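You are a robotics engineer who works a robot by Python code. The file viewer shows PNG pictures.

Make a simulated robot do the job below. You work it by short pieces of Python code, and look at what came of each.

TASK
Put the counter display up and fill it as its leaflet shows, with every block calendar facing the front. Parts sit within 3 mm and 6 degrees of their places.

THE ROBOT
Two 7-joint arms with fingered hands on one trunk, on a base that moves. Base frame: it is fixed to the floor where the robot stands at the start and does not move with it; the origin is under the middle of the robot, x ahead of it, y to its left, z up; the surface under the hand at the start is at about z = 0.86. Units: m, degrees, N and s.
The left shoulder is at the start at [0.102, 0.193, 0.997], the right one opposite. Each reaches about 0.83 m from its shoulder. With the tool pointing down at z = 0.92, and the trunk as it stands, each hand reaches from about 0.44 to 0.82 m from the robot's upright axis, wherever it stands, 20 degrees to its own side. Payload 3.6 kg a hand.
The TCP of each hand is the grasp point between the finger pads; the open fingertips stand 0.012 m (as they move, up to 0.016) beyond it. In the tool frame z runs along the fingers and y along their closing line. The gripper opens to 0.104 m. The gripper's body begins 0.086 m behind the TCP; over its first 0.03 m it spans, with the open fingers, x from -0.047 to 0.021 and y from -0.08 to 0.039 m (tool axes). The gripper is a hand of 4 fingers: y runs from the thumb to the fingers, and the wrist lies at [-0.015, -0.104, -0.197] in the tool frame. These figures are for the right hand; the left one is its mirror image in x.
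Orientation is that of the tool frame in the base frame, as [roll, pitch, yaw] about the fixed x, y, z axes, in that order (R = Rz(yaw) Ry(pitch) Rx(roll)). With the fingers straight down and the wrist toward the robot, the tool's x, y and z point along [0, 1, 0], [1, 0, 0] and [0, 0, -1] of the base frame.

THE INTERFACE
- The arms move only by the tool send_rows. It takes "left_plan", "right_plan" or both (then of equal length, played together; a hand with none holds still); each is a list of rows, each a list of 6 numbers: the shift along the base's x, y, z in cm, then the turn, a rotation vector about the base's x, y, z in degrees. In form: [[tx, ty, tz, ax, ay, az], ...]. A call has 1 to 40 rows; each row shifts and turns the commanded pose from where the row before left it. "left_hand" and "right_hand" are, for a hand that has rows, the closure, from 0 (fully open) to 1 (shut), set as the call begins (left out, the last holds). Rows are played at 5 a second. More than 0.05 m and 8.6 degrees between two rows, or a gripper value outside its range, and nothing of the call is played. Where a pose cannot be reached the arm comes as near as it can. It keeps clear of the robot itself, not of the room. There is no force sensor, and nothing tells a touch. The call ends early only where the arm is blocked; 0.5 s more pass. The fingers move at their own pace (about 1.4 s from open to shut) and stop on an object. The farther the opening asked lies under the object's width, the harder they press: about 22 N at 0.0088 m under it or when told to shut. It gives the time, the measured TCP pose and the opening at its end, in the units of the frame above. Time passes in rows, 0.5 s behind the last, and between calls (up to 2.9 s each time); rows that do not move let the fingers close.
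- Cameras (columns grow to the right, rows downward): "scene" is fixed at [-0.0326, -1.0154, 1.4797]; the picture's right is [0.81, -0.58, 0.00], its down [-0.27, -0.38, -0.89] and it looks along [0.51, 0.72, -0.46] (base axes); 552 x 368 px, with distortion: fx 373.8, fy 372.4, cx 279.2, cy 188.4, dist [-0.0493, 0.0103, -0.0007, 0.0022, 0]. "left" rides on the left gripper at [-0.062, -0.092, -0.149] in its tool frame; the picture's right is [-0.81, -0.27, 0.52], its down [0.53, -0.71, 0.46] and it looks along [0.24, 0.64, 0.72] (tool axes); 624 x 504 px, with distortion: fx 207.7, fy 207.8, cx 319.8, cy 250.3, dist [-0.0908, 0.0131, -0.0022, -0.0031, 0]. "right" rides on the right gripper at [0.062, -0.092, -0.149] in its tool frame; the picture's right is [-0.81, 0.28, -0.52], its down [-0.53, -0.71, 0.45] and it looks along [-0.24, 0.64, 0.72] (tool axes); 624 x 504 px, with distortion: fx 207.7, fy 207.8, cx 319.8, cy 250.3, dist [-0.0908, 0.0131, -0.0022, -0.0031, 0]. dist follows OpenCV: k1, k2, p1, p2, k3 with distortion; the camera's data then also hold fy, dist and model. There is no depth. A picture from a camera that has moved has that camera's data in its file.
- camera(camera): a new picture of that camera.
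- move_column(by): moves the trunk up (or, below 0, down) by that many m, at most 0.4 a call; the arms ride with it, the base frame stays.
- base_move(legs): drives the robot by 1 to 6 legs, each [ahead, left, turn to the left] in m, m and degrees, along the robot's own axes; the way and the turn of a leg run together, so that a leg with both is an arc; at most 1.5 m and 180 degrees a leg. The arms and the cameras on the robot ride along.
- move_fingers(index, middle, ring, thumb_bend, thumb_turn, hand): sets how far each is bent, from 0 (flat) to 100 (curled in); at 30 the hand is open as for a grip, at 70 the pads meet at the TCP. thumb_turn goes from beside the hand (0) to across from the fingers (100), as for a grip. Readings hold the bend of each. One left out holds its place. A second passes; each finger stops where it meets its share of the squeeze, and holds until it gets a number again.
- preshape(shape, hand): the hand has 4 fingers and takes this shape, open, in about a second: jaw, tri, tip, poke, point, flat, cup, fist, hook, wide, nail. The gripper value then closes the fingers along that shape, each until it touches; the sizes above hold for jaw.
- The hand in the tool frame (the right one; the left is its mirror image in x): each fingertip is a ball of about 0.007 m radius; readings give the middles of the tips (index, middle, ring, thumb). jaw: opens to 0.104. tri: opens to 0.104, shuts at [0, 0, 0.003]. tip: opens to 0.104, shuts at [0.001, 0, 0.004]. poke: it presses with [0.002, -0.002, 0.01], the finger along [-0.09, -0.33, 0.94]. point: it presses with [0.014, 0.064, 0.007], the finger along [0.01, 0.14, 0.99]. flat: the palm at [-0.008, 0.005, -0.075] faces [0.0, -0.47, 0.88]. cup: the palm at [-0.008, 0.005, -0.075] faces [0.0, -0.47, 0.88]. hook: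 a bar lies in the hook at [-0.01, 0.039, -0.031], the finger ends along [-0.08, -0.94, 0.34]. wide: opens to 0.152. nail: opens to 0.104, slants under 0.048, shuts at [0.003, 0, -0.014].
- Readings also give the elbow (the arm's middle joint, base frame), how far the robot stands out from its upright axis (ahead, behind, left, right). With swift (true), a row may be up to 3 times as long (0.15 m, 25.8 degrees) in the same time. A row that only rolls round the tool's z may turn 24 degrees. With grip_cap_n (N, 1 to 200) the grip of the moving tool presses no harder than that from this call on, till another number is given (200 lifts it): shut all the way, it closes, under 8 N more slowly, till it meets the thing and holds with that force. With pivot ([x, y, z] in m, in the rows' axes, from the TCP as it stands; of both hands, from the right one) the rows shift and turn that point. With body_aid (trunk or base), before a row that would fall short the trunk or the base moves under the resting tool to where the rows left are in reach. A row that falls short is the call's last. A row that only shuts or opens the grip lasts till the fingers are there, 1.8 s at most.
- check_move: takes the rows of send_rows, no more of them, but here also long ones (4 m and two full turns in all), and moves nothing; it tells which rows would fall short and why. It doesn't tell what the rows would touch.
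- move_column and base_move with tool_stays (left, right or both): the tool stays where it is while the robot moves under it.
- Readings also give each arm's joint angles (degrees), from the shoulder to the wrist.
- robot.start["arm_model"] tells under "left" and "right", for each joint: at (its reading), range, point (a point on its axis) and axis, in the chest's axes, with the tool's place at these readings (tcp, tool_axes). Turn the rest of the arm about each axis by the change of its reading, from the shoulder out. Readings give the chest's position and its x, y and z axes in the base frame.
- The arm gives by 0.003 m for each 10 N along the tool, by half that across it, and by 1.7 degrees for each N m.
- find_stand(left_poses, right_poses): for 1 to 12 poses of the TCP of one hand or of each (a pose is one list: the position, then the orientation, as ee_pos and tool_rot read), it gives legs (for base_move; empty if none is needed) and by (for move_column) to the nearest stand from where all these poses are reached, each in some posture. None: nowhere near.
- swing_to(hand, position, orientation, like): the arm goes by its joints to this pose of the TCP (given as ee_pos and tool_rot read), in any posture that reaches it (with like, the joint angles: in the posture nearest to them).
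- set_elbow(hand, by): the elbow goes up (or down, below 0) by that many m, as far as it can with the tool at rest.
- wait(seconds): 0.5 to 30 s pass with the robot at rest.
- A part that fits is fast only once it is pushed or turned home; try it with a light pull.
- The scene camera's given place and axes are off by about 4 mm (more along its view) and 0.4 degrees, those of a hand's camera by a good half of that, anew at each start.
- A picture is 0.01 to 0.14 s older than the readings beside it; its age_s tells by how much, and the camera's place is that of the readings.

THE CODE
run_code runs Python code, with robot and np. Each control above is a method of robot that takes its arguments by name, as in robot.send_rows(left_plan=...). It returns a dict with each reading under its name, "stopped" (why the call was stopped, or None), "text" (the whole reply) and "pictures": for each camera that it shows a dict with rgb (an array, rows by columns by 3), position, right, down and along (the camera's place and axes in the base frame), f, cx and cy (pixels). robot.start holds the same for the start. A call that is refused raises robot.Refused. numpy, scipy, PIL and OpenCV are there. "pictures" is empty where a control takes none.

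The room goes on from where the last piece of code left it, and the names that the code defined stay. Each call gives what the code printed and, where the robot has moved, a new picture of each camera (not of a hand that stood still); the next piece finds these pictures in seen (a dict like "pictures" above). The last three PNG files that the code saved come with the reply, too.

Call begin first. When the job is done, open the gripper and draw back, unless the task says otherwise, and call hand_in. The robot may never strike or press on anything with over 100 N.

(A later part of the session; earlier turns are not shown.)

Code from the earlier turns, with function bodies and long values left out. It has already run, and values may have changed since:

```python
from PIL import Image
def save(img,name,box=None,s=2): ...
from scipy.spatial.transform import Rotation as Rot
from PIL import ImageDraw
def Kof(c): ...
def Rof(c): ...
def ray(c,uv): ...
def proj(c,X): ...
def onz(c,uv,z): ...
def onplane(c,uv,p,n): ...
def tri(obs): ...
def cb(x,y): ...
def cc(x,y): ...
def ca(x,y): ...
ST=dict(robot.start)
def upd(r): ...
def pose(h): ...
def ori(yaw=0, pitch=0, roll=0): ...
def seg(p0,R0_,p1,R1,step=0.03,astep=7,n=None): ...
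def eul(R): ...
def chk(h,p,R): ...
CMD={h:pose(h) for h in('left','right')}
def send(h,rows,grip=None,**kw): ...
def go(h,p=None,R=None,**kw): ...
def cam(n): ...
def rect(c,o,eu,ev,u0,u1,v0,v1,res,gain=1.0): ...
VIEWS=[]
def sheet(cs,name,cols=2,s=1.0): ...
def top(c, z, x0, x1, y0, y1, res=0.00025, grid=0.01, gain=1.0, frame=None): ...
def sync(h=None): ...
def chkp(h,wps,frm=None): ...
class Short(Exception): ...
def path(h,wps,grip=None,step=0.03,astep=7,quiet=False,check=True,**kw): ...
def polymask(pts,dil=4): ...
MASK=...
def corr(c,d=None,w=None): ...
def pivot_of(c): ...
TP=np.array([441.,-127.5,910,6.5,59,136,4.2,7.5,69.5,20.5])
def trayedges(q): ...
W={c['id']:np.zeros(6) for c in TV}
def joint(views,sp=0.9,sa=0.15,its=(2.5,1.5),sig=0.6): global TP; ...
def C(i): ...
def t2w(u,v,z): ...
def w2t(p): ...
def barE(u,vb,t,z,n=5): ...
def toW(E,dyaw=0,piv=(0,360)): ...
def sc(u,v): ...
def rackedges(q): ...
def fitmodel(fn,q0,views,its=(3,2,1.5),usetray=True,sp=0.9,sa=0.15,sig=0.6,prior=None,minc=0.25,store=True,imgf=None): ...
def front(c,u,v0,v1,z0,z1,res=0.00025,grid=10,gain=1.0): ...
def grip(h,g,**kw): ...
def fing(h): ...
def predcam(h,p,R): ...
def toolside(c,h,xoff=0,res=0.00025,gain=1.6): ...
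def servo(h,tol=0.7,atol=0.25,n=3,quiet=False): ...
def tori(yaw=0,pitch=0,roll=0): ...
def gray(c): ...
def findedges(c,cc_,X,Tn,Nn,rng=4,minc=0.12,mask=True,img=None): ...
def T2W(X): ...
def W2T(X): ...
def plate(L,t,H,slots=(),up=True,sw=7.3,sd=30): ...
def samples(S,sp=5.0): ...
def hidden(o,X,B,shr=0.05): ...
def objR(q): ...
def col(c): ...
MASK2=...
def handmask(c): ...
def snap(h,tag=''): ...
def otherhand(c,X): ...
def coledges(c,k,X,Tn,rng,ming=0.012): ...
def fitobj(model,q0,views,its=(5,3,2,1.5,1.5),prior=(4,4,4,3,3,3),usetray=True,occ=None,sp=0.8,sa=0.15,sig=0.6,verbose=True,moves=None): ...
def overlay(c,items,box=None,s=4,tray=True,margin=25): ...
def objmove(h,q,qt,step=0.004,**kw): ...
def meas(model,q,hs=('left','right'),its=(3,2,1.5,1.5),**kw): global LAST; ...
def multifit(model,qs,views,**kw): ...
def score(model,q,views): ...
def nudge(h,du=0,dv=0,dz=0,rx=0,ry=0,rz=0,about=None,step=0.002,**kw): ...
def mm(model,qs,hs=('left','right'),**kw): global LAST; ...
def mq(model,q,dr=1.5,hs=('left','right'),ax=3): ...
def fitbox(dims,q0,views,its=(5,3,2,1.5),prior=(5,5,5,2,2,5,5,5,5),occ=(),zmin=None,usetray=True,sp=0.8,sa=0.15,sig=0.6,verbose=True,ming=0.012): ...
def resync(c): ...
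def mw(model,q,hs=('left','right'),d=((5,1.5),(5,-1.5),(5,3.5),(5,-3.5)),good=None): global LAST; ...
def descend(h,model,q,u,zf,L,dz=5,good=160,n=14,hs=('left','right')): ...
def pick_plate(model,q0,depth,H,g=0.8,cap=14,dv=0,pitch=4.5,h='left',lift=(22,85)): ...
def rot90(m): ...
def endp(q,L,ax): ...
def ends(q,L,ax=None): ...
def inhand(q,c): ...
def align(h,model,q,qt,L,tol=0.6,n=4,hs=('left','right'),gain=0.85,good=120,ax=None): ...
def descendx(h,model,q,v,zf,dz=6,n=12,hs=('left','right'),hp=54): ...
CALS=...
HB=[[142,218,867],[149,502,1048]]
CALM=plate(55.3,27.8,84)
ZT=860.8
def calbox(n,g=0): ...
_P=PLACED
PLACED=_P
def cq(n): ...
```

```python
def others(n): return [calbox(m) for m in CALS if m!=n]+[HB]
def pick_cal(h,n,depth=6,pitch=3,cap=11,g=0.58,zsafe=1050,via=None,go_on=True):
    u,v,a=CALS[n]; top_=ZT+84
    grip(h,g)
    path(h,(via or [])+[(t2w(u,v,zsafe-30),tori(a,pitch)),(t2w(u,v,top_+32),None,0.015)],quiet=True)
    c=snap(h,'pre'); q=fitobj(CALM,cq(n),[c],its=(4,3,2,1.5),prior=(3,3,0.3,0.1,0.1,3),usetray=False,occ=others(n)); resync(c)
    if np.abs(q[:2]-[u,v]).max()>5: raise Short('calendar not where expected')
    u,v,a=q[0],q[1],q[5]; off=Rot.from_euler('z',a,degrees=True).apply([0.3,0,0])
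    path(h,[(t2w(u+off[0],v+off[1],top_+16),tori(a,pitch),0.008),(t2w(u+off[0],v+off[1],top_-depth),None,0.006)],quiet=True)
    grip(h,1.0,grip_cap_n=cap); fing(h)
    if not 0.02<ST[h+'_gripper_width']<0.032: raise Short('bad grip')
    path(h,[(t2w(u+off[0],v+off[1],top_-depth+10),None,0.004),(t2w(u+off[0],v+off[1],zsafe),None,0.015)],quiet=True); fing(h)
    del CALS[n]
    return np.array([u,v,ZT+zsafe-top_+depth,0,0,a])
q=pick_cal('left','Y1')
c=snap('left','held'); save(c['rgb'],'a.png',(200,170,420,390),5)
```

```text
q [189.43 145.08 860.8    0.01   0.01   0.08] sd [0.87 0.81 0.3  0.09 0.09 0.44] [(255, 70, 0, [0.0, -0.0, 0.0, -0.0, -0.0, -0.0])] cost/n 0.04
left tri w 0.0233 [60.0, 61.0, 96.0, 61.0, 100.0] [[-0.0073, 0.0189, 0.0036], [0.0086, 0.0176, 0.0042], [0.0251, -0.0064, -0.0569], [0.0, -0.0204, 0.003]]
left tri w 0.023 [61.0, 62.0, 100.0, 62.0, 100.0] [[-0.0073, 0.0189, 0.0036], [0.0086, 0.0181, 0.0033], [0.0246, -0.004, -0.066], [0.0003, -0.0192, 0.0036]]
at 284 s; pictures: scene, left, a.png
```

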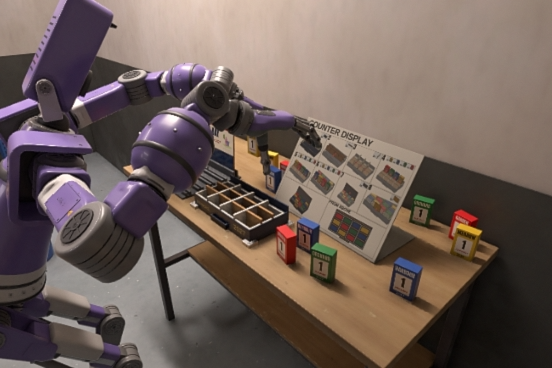

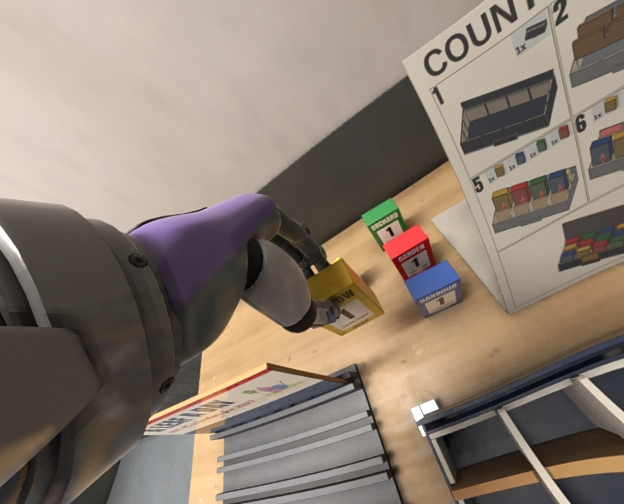

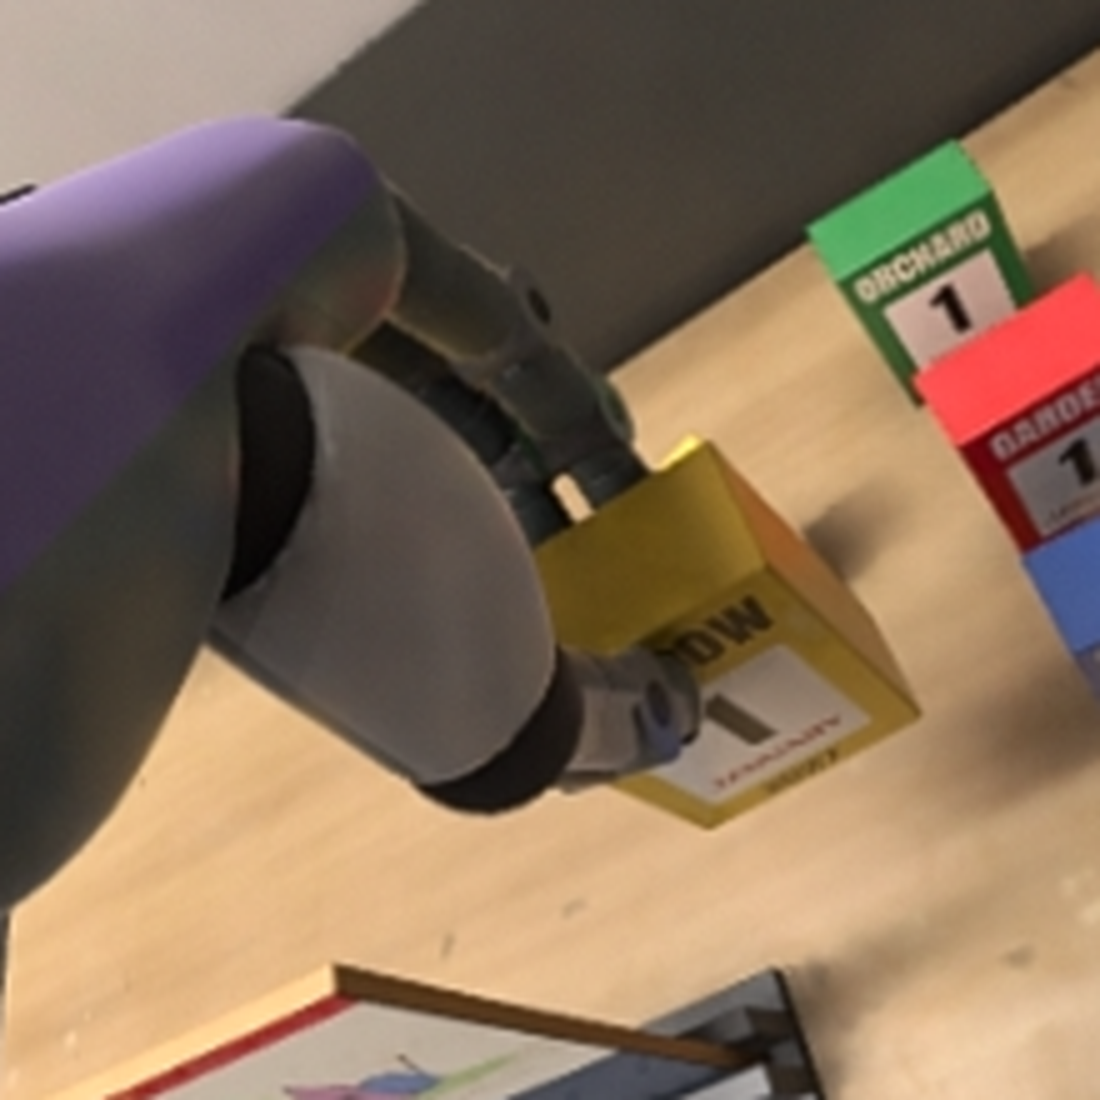

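```python
MASK3={'left':polymask([(331,263),(326,248),(311,229),(300,222),(277,203),(259,192),(200,207),(130,230),(90,212),(0,198),(0,504),(60,504),(150,420),(186,365),(215,345),(242,300),(283,327),(298,333),(312,329),(336,322),(340,308),(332,299),(312,298),(309,279)],2)}
MASK3['right']=np.ascontiguousarray(np.roll(MASK3['left'][:,::-1],16,axis=1)); MASK3['right'][:,:16]=False
def handmask(c):
    if c['hand']=='scene': return None
    w=c.get('w',0.1); h=c['hand']
    return MASK[h] if w>0.08 else (MASK2[h] if w<0.012 else (MASK3[h] if w<0.03 else MASK[h]|MASK3[h]))
def otherhand(c,X):
    if 'other' not in c: return np.zeros(len(X),bool)
    p,R=c['other']; M=R.as_matrix(); sx=1 if c['hand']=='left' else -1; w=max(3.5,c.get('ow',0)*500+3)
    B=np.array([[[-10,-w-24,-25],[10,-w,12]],[[-18,w,-25],[18,w+32,12]],[[-40,-60,-90],[26,55,-25]],[[-55,-130,-230],[40,42,-90]]],float)
    if sx<0: B[:,:,0]=-B[:,::-1,0]
    return hidden((c['position']-p)@M*1e3,(X-p)@M*1e3,B)
_snap=snap
def snap(h,tag=''):
    c=_snap(h,tag); c['ow']=ST[('left' if h=='right' else 'right')+'_gripper_width']; return c
go('right',t2w(40,-270,1025),ori(0,15,15))
path('left',[(t2w(42,100,1050),tori(0,3)),(t2w(42,-105,1050),),(t2w(42,-105,1018),None,0.01)])
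DC=((5,4),(5,-4),(4,3),(4,-3),(3,3),(3,-3))
q=mw(CALM,np.array([42,-105,940,0,0,0.]),d=DC); inhand(q,LAST[0])
overlay(LAST[0],[(CALM,q)],s=6,margin=45).save('a.png'); overlay(LAST[1],[(CALM,q)],s=6,margin=45).save('b.png')
```

```text
right at [ 0.5153 -0.3918  1.024 ] [165.2, -15.3, 90.3] err mm [-0.4 -0.2 -1. ] deg [0.3 0.2 0.4] w 0.1037 j [ 91  77 -48  94  82 -51  22]
Traceback (most recent call last):
  File "code76", line 18, in <module>
    path('left',[(t2w(42,100,1050),tori(0,3)),(t2w(42,-105,1050),),(t2w(42,-105,1018),None,0.01)])
    ~~~~^^^^^^^^^^^^^^^^^^^^^^^^^^^^^^^^^^^^^^^^^^^^^^^^^^^^^^^^^^^^^^^^^^^^^^^^^^^^^^^^^^^^^^^^^^
  File "code12", line 12, in path
    if not t.startswith('every'): raise Short(t)
                                  ^^^^^^^^^^^^^^
Short: left hand would fall short: row 13 (row 13: the arm would meet the robot's body; short by 0.018 m and 0.0 degrees; no clear posture reaches the last pose from here; it does with the base 0.1 m ahead and 0.0 to the left; it does with the tool turned by [2.0, -15.0, 0.0] degrees about the base axes; with body_aid the robot looks for a place from which the rows are in reach)
at 286 s; pictures: scene, right
```

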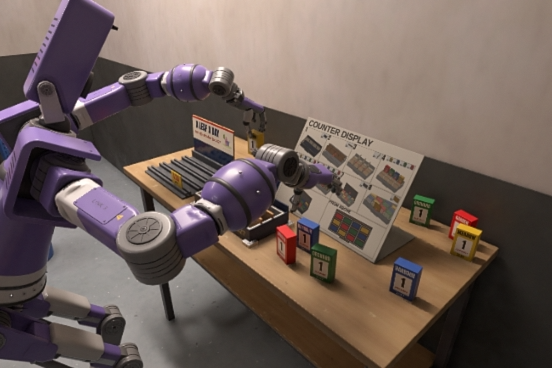

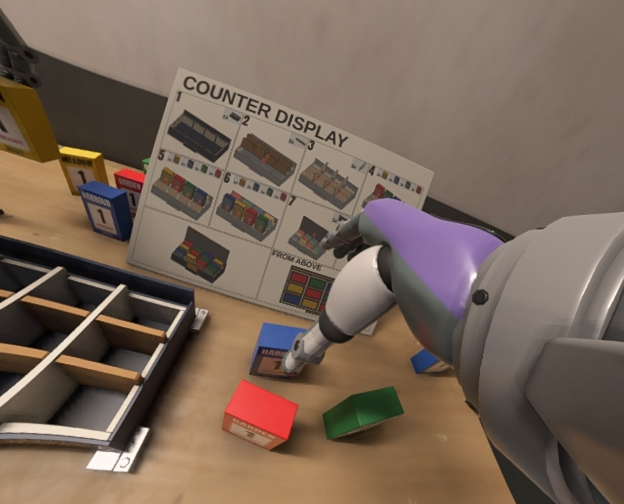

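```python
go('left',t2w(42,100,1050),tori(0,3),quiet=True)
def base(a,l,t=0):
    r=upd(robot.base_move(legs=[[a,l,t]])); sync(); print('base',ST['robot x, y, heading'],'L',np.round(w2t(pose('left')[0])),'R',np.round(w2t(pose('right')[0])))
base(0.01,-0.11)
go('right',t2w(40,-270,1025),ori(0,15,15))
path('left',[(t2w(42,-105,1050),tori(0,3)),(t2w(42,-105,1018),None,0.01)])
DC=((5,4),(5,-4),(4,3),(4,-3),(3,3),(3,-3))
q=mw(CALM,np.array([42,-105,940,0,0,0.]),d=DC); inhand(q,LAST[0]); print([W[c['id']] for c in LAST])
overlay(LAST[0],[(CALM,q)],s=6,margin=45).save('a.png'); overlay(LAST[1],[(CALM,q)],s=6,margin=45).save('b.png')
```

```text
base [-0.0692, -0.1125, -0.1] L [  41.   -9. 1052.] R [  39. -382. 1024.]
right at [ 0.5133 -0.3909  1.0241] [164.8, -14.8, 89.9] err mm [-2.4  0.7 -0.9] deg [-0.2 -0.2 -0.2] w 0.1037 j [ 92  71 -48 112  63 -59  48]
left at [ 0.4982 -0.2268  1.0176] [177.0, -0.2, 96.7] err mm [-0.5  0.7 -0.4] deg [0.2 0.  0.1] w 0.0223 j [134   0 -95  82  65 -86  90]
best [  43.46 -102.89  938.      1.11   -0.36    1.3 ] score 121.51
  in hand [ 0.5 -1.4 80.6] yaw,rx,ry [1.26 1.16 2.71]
[array([ 0.6316, -0.0514, -1.1022, -0.1887, -0.0799, -0.0726]), array([-0.0647, -0.4802,  0.2334,  0.0174, -0.0012,  0.0131])]
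at 293 s; pictures: scene, left, a.png, b.png
```

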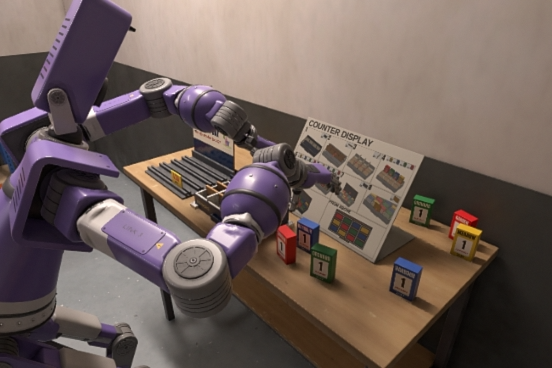

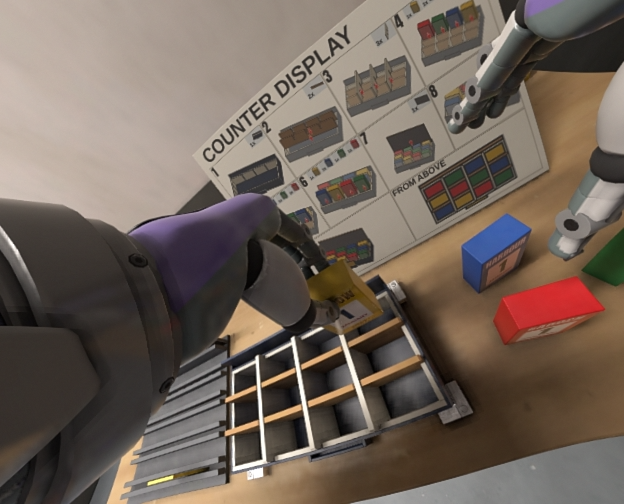

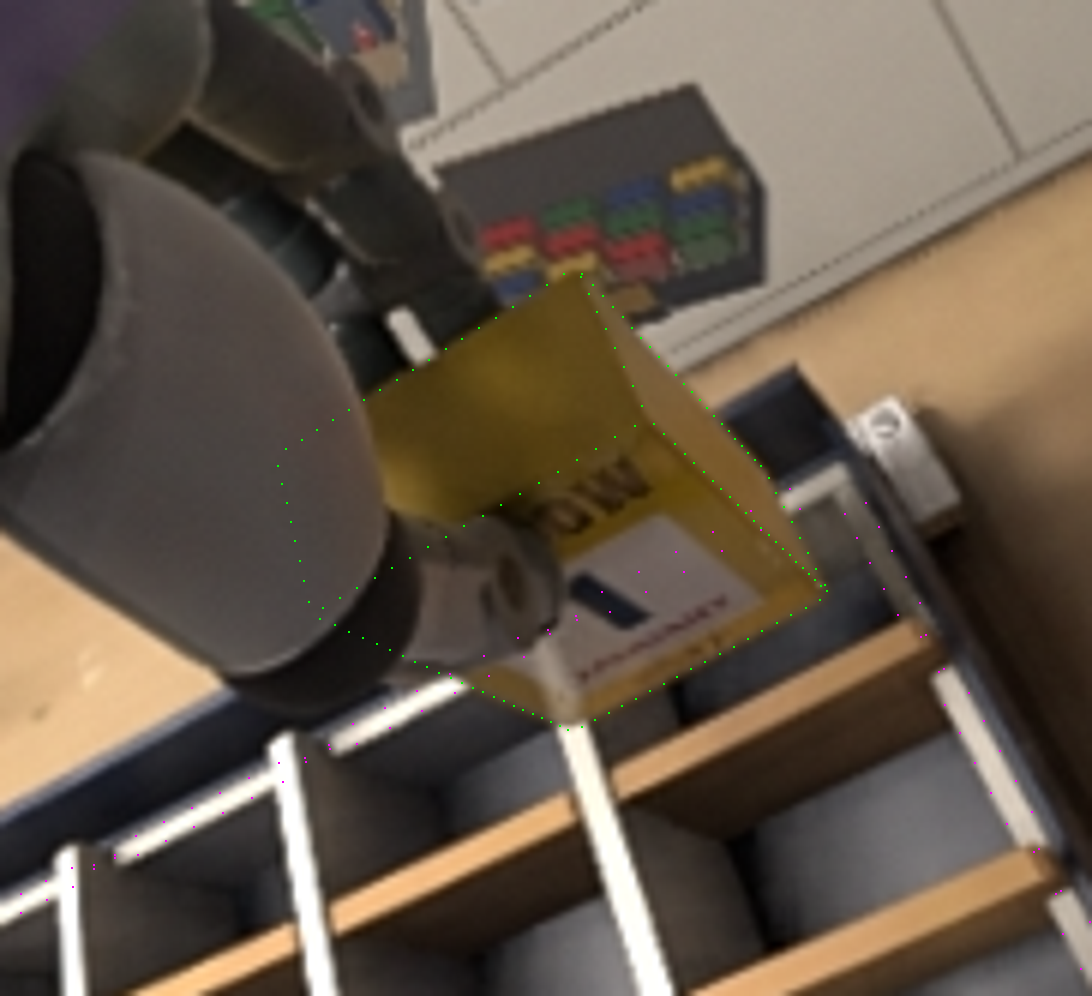

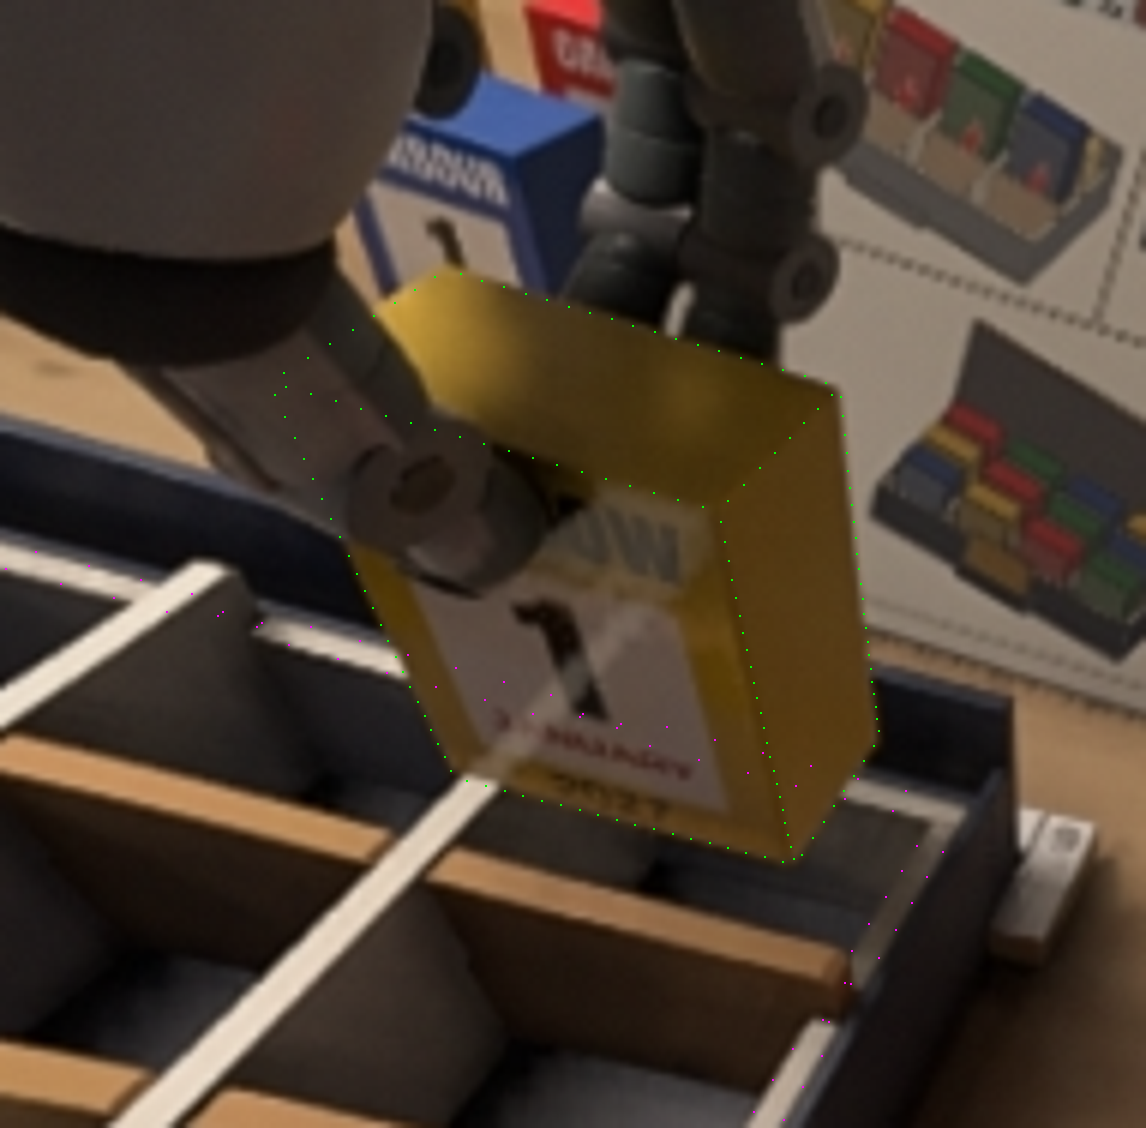

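```python
DS=((2,2.5),(2,-2.5),(5,3),(5,-3))
def lower_cal(h,q,u,v,zs,tilt=0):
    hs=(h,'right' if h=='left' else 'left')
    for z in zs:
        qt=np.array([u,v,z,0,tilt,0.]); objmove(h,q,qt,step=0.006); q=mw(CALM,qt,hs,d=DS); ih=inhand(q,LAST[0])
        if np.abs(q[:2]-qt[:2]).max()>3 or abs(q[2]-z)>3 or np.abs(q[3:]-qt[3:]).max()>5: print('unexpected'); return q,False
    return q,True
def release_cal(h,u,v,g=0.62,up=45,du=0):
    hs=(h,'right' if h=='left' else 'left')
    grip(h,g); nudge(h,dz=up,du=du,step=0.008)
    q=mw(CALM,np.array([u,v,864.3,0,0,0.]),hs,d=((0,3),(0,-3),(1,3),(1,-3),(5,5),(5,-5))); resync(LAST[0])
    print('PLACED off',np.round(q-[u,v,864.3,0,0,0],1)); return q
FINAL={}
def done_cal(name,u,v,q):
    FINAL[(u,v)]=(name,q); PLACED.append([[q[0]-14,q[1]-27.6,864],[q[0]+14,q[1]+27.6,948.3]])
q,ok=lower_cal('left',q,42,-105,[928,900,869])
if ok:
    objmove('left',q,np.array([42,-105,863.8,0,0,0.])); q=release_cal('left',42,-105)
    overlay(LAST[0],[(CALM,q)],s=5,margin=45).save('a.png'); overlay(LAST[1],[(CALM,q)],s=5,margin=45).save('b.png')
```

```text
best [  41.55 -105.58  928.34   -0.28    0.13    0.11] score 115.43
  in hand [ 0.5 -1.3 81. ] yaw,rx,ry [1.36 1.13 2.71]
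best [  41.76 -106.07  899.7    -0.16    0.51    0.79] score 86.35
  in hand [-0.5 -2.1 80.7] yaw,rx,ry [2.06 0.77 3.44]
best [  41.66 -105.86  871.88    0.29   -1.59   -1.95] score 61.44
  in hand [-0.8 -2.1 78.4] yaw,rx,ry [0.33 0.95 1.99]
best [  43.89 -104.44  864.3     0.09   -0.55   -0.9 ] score 85.11
PLACED off [ 1.9  0.6  0.   0.1 -0.6 -0.9]
at 302 s; pictures: scene, left, a.png, b.png
```

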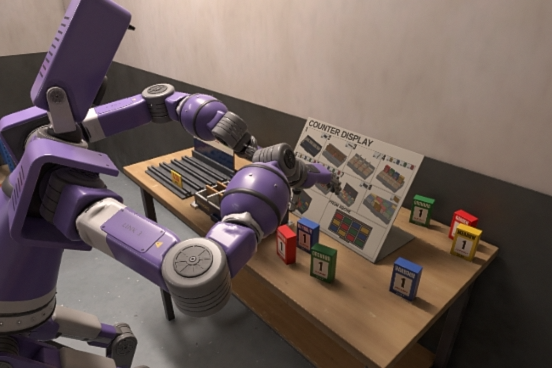

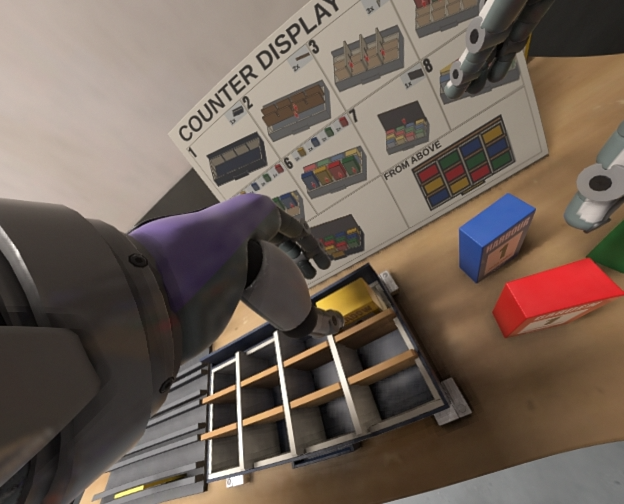

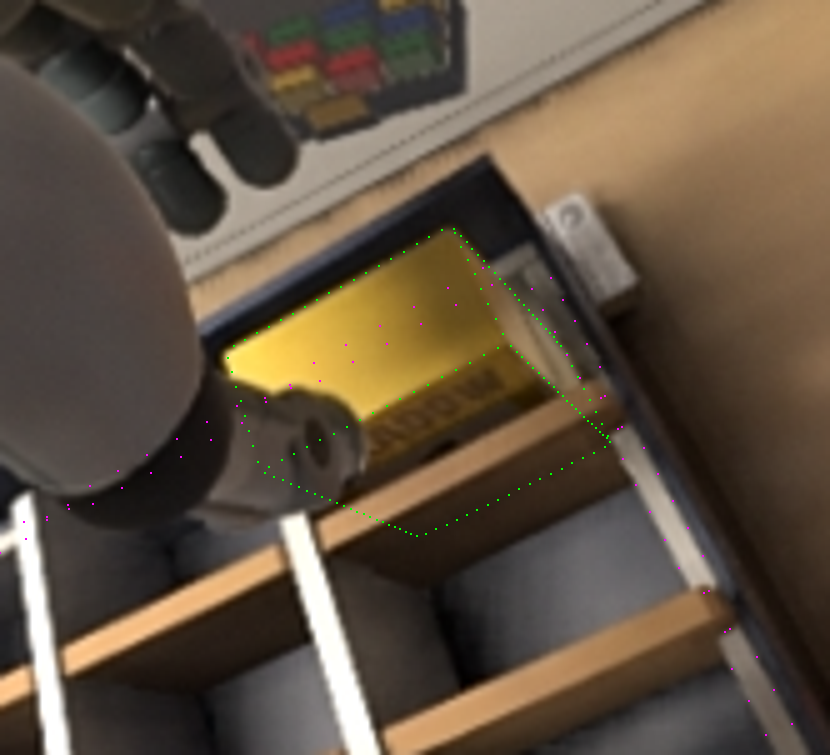

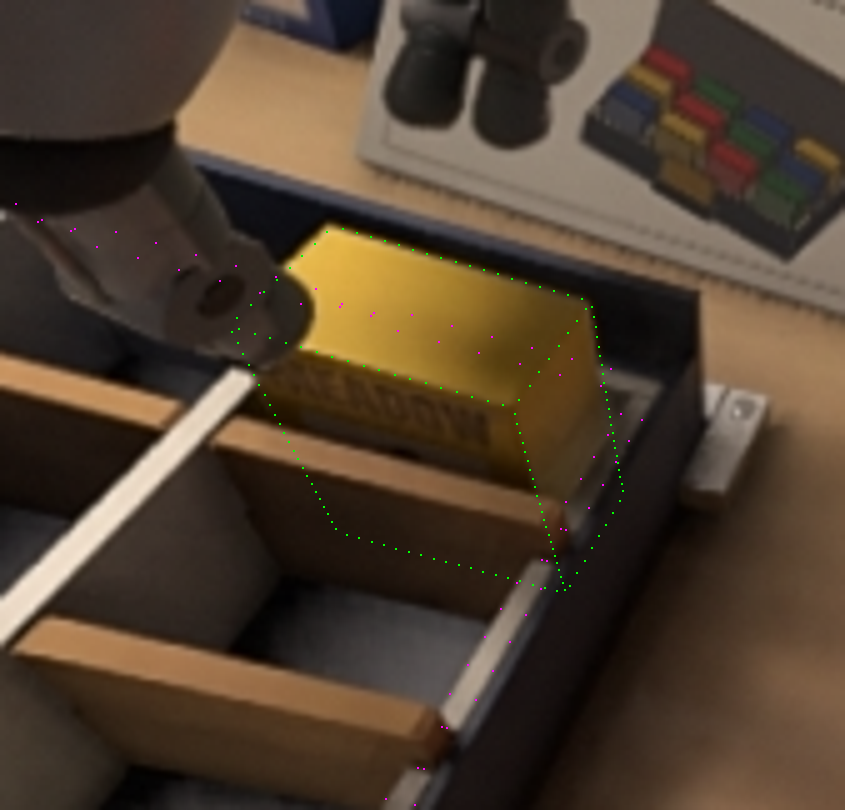

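```python
def check_cal(u,v,views):
    best=multifit(CALM,[np.array([u+a,v+b,864.3,0,0,c_]) for a,b,c_ in((0,0,0),(3,0,0),(-3,0,0),(0,3,0),(0,-3,0),(0,0,5),(0,0,-5))],views,its=(3,2,1.5),prior=(4,4,0.2,0.05,0.05,5))
    print('CELL',u,v,'off',np.round(best-[u,v,864.3,0,0,0],1)); return best
q=check_cal(42,-105,LAST); done_cal('Y1',42,-105,q)
def oh(h): return 'right' if h=='left' else 'left'
def lower_cal(h,q,u,v,tilt=0,zf=863.8):
    global LAST
    hs=(h,oh(h))
    for z in(929,897):
        qt=np.array([u,v,z,0,tilt if z<900 else 0,0.]); objmove(h,q,qt,step=0.006)
        LAST=[snap(x,'ins') for x in hs]
        q=multifit(CALM,[qt,qt+[0,0,2,0,0,0],qt-[0,0,2,0,0,0],qt+[0,0,0,0,0,2.5],qt-[0,0,0,0,0,2.5]],LAST,its=(3,2,1.5),prior=(2,2,2,1,1,3) if z>900 else (1.5,1.5,1.2,0.4,0.5,2)); inhand(q,LAST[0])
        if np.abs(q[:2]-qt[:2]).max()>3 or abs(q[2]-z)>3 or np.abs(q[3:]-qt[3:]).max()>5: raise Short('unexpected')
    qt=np.array([u,v,zf,0,tilt,0.]); objmove(h,q,qt,step=0.005); return qt
def release_cal(h,name,u,v,g=0.62,up=55,du=0):
    global LAST
    grip(h,g); nudge(h,dz=up,du=du,step=0.008)
    LAST=[snap(x,'chk') for x in(h,oh(h))]; q=check_cal(u,v,LAST); resync(LAST[0]); done_cal(name,u,v,q); return q
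def hover_cal(h,u,v,via=(),pitch=3):
    path(h,list(via)+[(t2w(u,v,1050),tori(0,pitch)),(t2w(u,v,1038),None,0.01)],quiet=True)
    q=mw(CALM,np.array([u,v,958,0,0,0.]),(h,oh(h)),d=DC); inhand(q,LAST[0])
    if score(CALM,q,LAST)<75: raise Short('poor fit')
    return q
def show(q,m=45,s=4):
    a=overlay(LAST[0],[(CALM,q)],s=s,margin=m); b=overlay(LAST[1],[(CALM,q)],s=s,margin=m)
    im=Image.new('RGB',(a.width+b.width,max(a.height,b.height))); im.paste(a,(0,0)); im.paste(b,(a.width,0)); im.save('a.png')
nudge('left',dz=30,step=0.02)
pick_cal('left','B1',depth=7,g=0.6,via=[(t2w(60,57,1030),)])
go('right',t2w(40,-205,1030),ori(0,15,15),quiet=True)
q=hover_cal('left',42,-35,via=[(t2w(60,50,1050),)]); show(q)
```

```text
best [  43.03 -104.57  864.31    0.     -0.     -0.77] score 82.71
CELL 42 -105 off [ 1.   0.4  0.   0.  -0.  -0.8]
q [196.32  58.43 860.82  -0.01   0.02  -4.04] sd [0.88 0.81 0.3  0.09 0.1  0.46] [(267, 73, 0, [0.1, -0.1, -0.2, 0.0, -0.1, 0.0])] cost/n 0.07
left tri w 0.0223 [61.0, 61.0, 98.0, 61.0, 100.0] [[-0.0078, 0.0187, 0.0042], [0.0084, 0.0178, 0.0038], [0.0251, -0.0077, -0.0592], [0.0001, -0.0209, 0.0035]]
left tri w 0.0219 [61.0, 61.0, 100.0, 61.0, 100.0] [[-0.0078, 0.0187, 0.0042], [0.0084, 0.0178, 0.0038], [0.0246, -0.0047, -0.065], [0.0001, -0.0209, 0.0035]]
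best [ 41.54 -36.4  961.71   0.48  -0.48   0.4 ] score 114.4
  in hand [-1.9 -1.2 77.9] yaw,rx,ry [0.49 0.4  2.39]
at 316 s; pictures: scene, right, left, a.png
```

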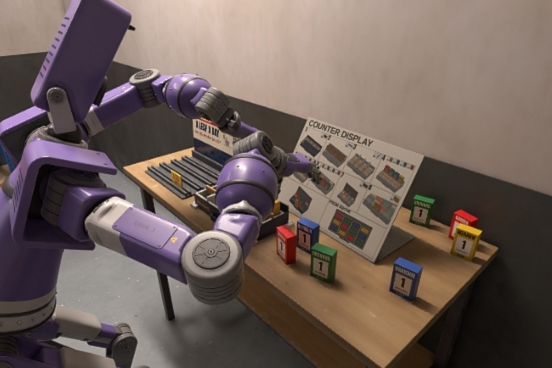

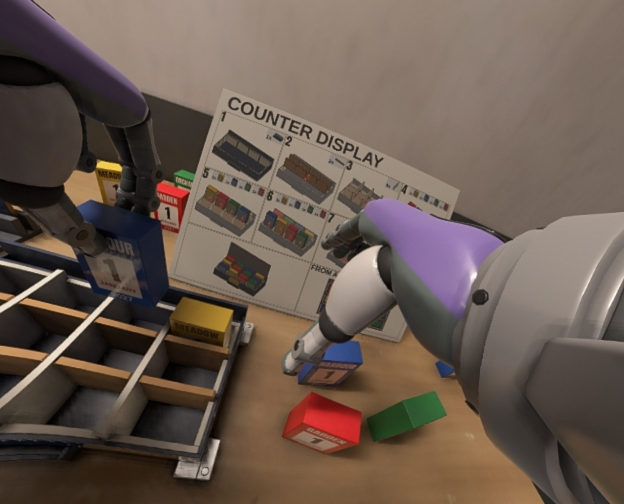

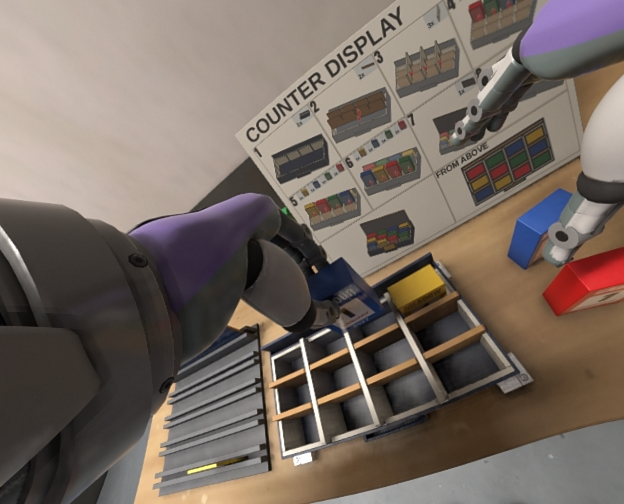

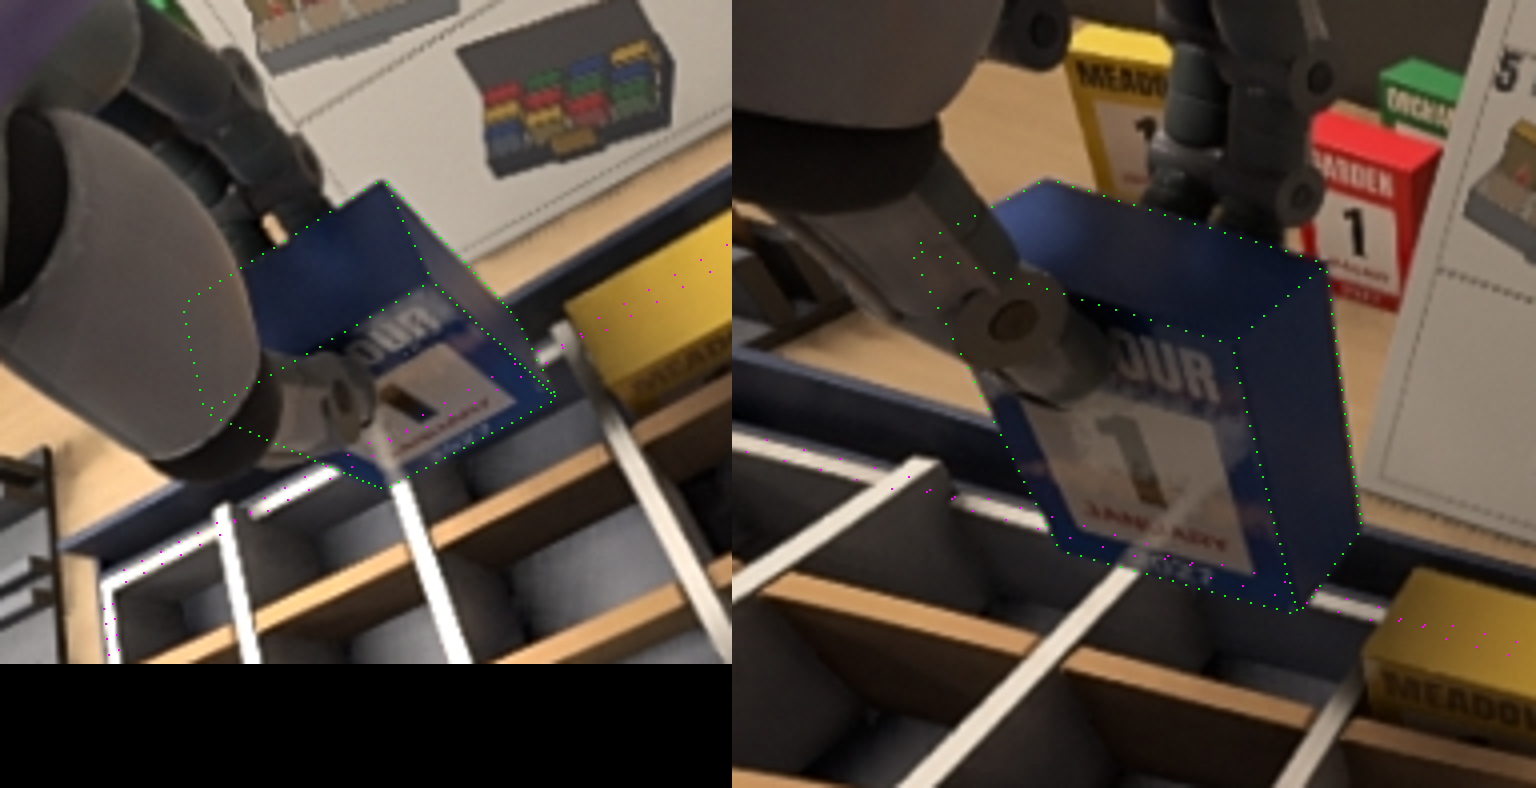

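```python
qt=lower_cal('left',q,42,-35,zf=872.3)
LAST=[snap(x,'ins') for x in('left','right')]; q=fitobj(CALM,qt,LAST,its=(3,2,1.5),prior=(1.5,1.5,1.2,0.3,0.3,2))
grip('left',0.69); fing('left')
q=release_cal('left','B1',42,-35,g=0.66); show(q)
```

```text
best [ 42.5  -34.66 928.76  -0.31   0.18   1.4 ] score 108.72
  in hand [-1.7 -0.9 78.3] yaw,rx,ry [1.52 0.39 2.21]
best [ 42.11 -35.   895.6   -0.15  -0.11  -1.06] score 64.45
  in hand [-1.6 -0.8 79.3] yaw,rx,ry [0.58 0.09 2.41]
q [ 42.11 -34.51 872.85  -0.08  -0.01   0.88] sd [0.69 0.41 0.83 0.24 0.28 0.46] [(274, 36, 104, [0.7, -0.1, 0.2, -0.0, -0.0, -0.0]), (275, 28, 47, [0.1, 0.2, 0.1, 0.0, 0.0, -0.0])] cost/n 0.06
left tri w 0.0334 [58.0, 58.0, 96.0, 56.0, 100.0] [[-0.0095, 0.0226, 0.0036], [0.008, 0.0229, 0.0034], [0.0246, -0.0056, -0.0565], [0.0006, -0.024, 0.0028]]
best [ 41.71 -31.89 864.33  -0.01  -0.    -0.02] score 79.11
CELL 42 -35 off [-0.3  3.1  0.  -0.  -0.  -0. ]
at 324 s; pictures: scene, left, a.png
```

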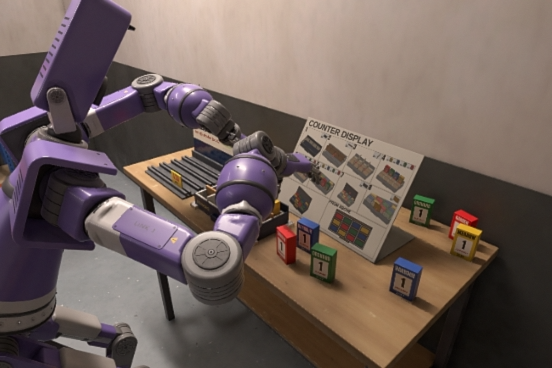

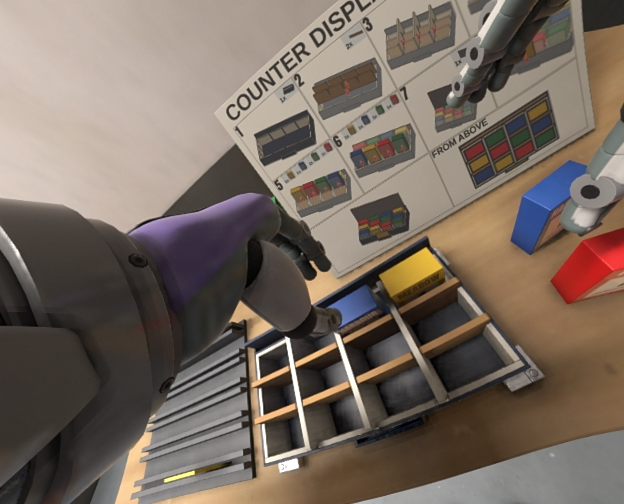

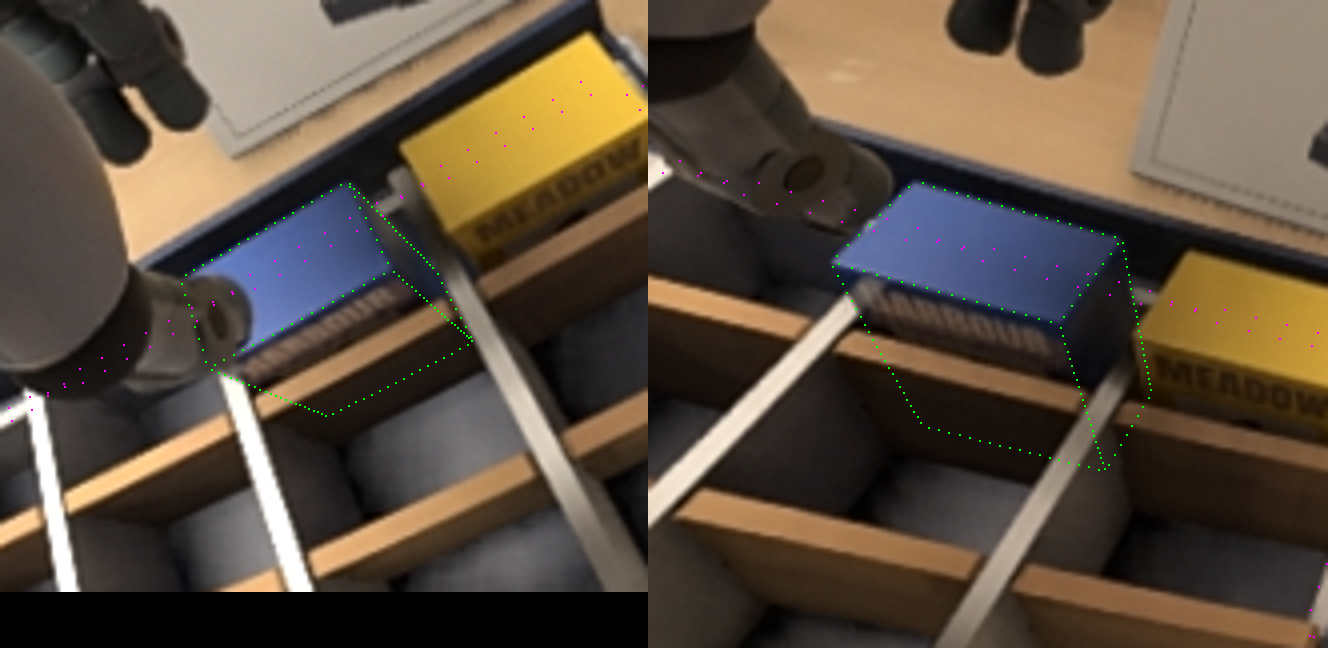

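```python
fv=[c for c in VIEWS if c['tag']=='fing'][1]
def toolside2(c,p,R,xoff,res=0.0001):
    M=R.as_matrix(); im=Image.fromarray(rect(C(c),p+M[:,0]*xoff,M[:,1],-M[:,2],-0.05,0.06,-0.02,0.045,res,1.8)); d=ImageDraw.Draw(im)
    for y in range(-50,60,5):
        d.text(((y+50)/res*1e-3,2),str(y),fill=(0,255,0))
        for z in range(-20,45,5):
            a,b=(y+50)/res*1e-3,(45-z)/res*1e-3; d.ellipse([a-1,b-1,a+1,b+1],fill=(0,255,0))
    for z in range(-20,45,5): d.text((2,(45-z)/res*1e-3-5),str(z),fill=(0,255,0))
    return np.array(im)
print(fv['position'])
Image.fromarray(toolside2(fv,np.array([0.4217,-0.0022,1.1506]),ori(0,0),0.0)).save('b.png')
def regrip(h,u,v,q,depth=6,pitch=3):
    PLACED.pop(); grip(h,0.6)
    path(h,[(t2w(q[0]+0.3,q[1],965),tori(q[5],pitch),0.008),(t2w(q[0]+0.3,q[1],948.3-depth),None,0.005)],quiet=True)
    grip(h,1.0,grip_cap_n=11); fing(h)
    nudge(h,dz=3,step=0.002); nudge(h,du=u-q[0],dv=v-q[1],rz=-q[5],step=0.002); nudge(h,dz=-3.7,step=0.002)
regrip('left',42,-35,q); q=release_cal('left','B1',42,-35); show(q)
```

```text
[ 0.4394 -0.2391  1.1675]
left tri w 0.0239 [62.0, 62.0, 97.0, 59.0, 100.0] [[-0.0084, 0.017, 0.0042], [0.008, 0.0175, 0.0035], [0.0243, -0.0079, -0.0585], [0.0001, -0.021, 0.0029]]
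best [ 42.58 -33.87 864.32  -0.     0.    -1.58] score 68.66
CELL 42 -35 off [ 0.6  1.1  0.  -0.   0.  -1.6]
at 334 s; pictures: scene, left, b.png, a.png
```

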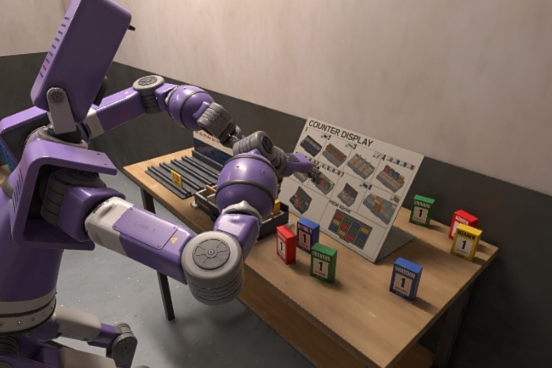

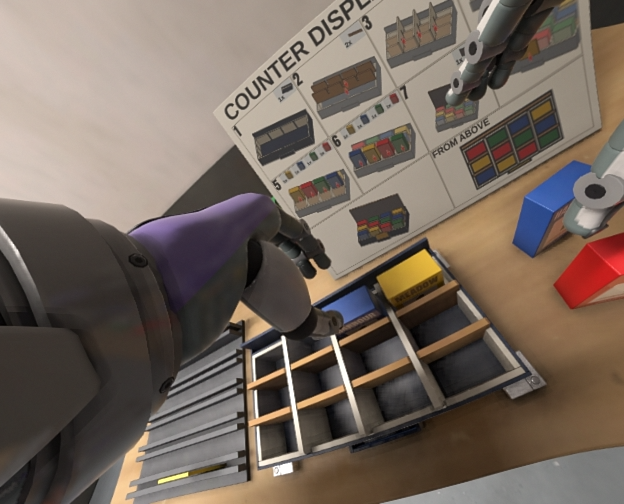

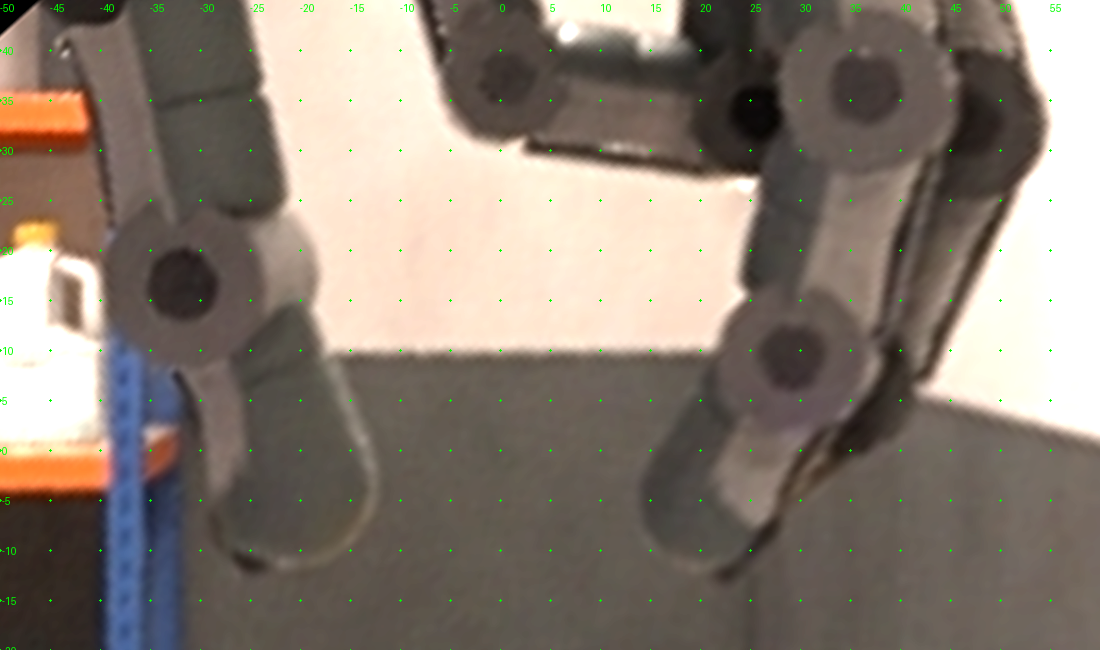

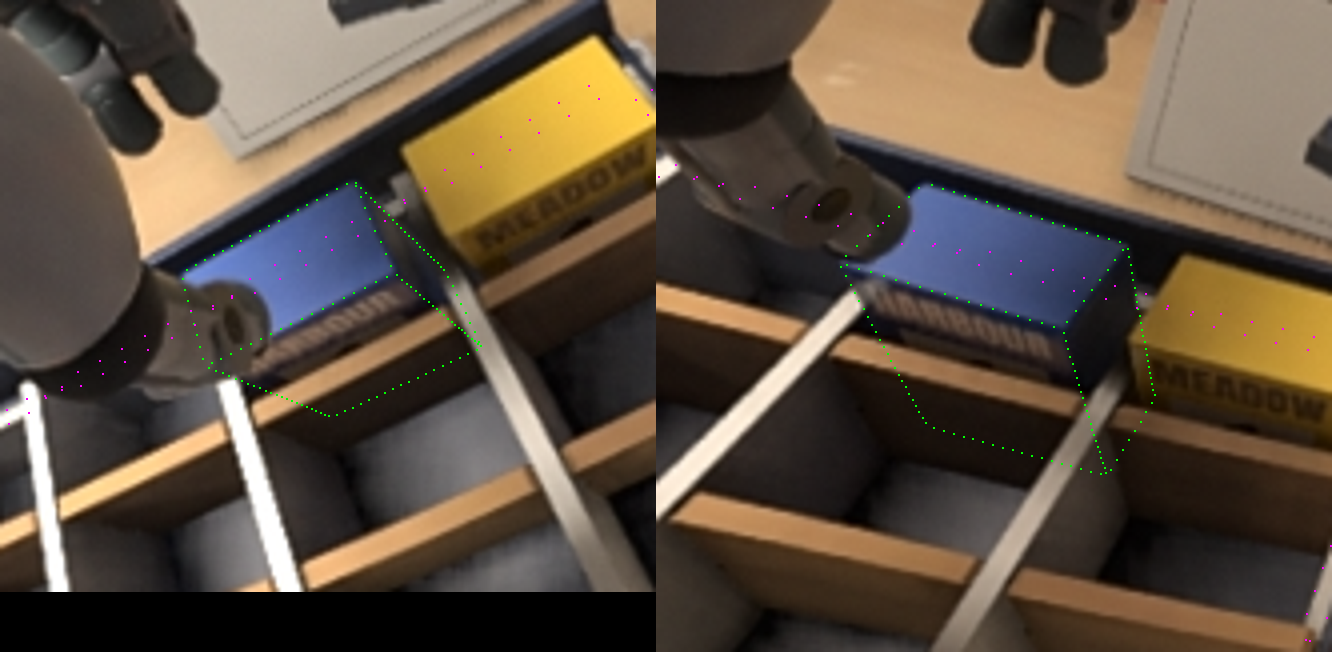

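```python
def observe(h,u,v,dv=170,z=1035):
    s=1 if h=='left' else -1
    path(h,[(t2w(w2t(CMD[h][0])[0],w2t(CMD[h][0])[1],max(w2t(CMD[h][0])[2],z)),None,0.02),(t2w(u-2,v+s*dv,z),ori(TP[3]+s*6.6,15,-s*15))],quiet=True)
observe('left',42,35)
upd(robot.preshape(shape='tri',hand='right'))
pick_cal('right','G2',depth=5.5,pitch=10,g=0.6)
q=hover_cal('right',42,35,via=[(t2w(20,-200,1050),)],pitch=10); show(q)
```

```text
q [ -16.61 -366.4   860.78    0.02    0.01   14.48] sd [0.95 0.8  0.3  0.09 0.1  0.49] [(280, 71, 0, [0.0, -0.0, 0.1, -0.0, -0.0, 0.0])] cost/n 0.06
right tri w 0.0249 [62.0, 62.0, 98.0, 59.0, 100.0] [[0.0082, 0.0172, 0.0043], [-0.0093, 0.018, 0.0041], [-0.0244, -0.0074, -0.0601], [0.0003, -0.0213, 0.0024]]
right tri w 0.0242 [62.0, 62.0, 100.0, 59.0, 100.0] [[0.0082, 0.0172, 0.0043], [-0.0069, 0.0162, 0.0038], [-0.0246, -0.0052, -0.0648], [0.0003, -0.0213, 0.0024]]
best [ 44.5   36.69 959.15   1.98  -2.08   0.18] score 130.8
  in hand [  2.7 -10.4  80.6] yaw,rx,ry [-0.5   1.9   8.01]
at 350 s; pictures: scene, right, left, a.png
```

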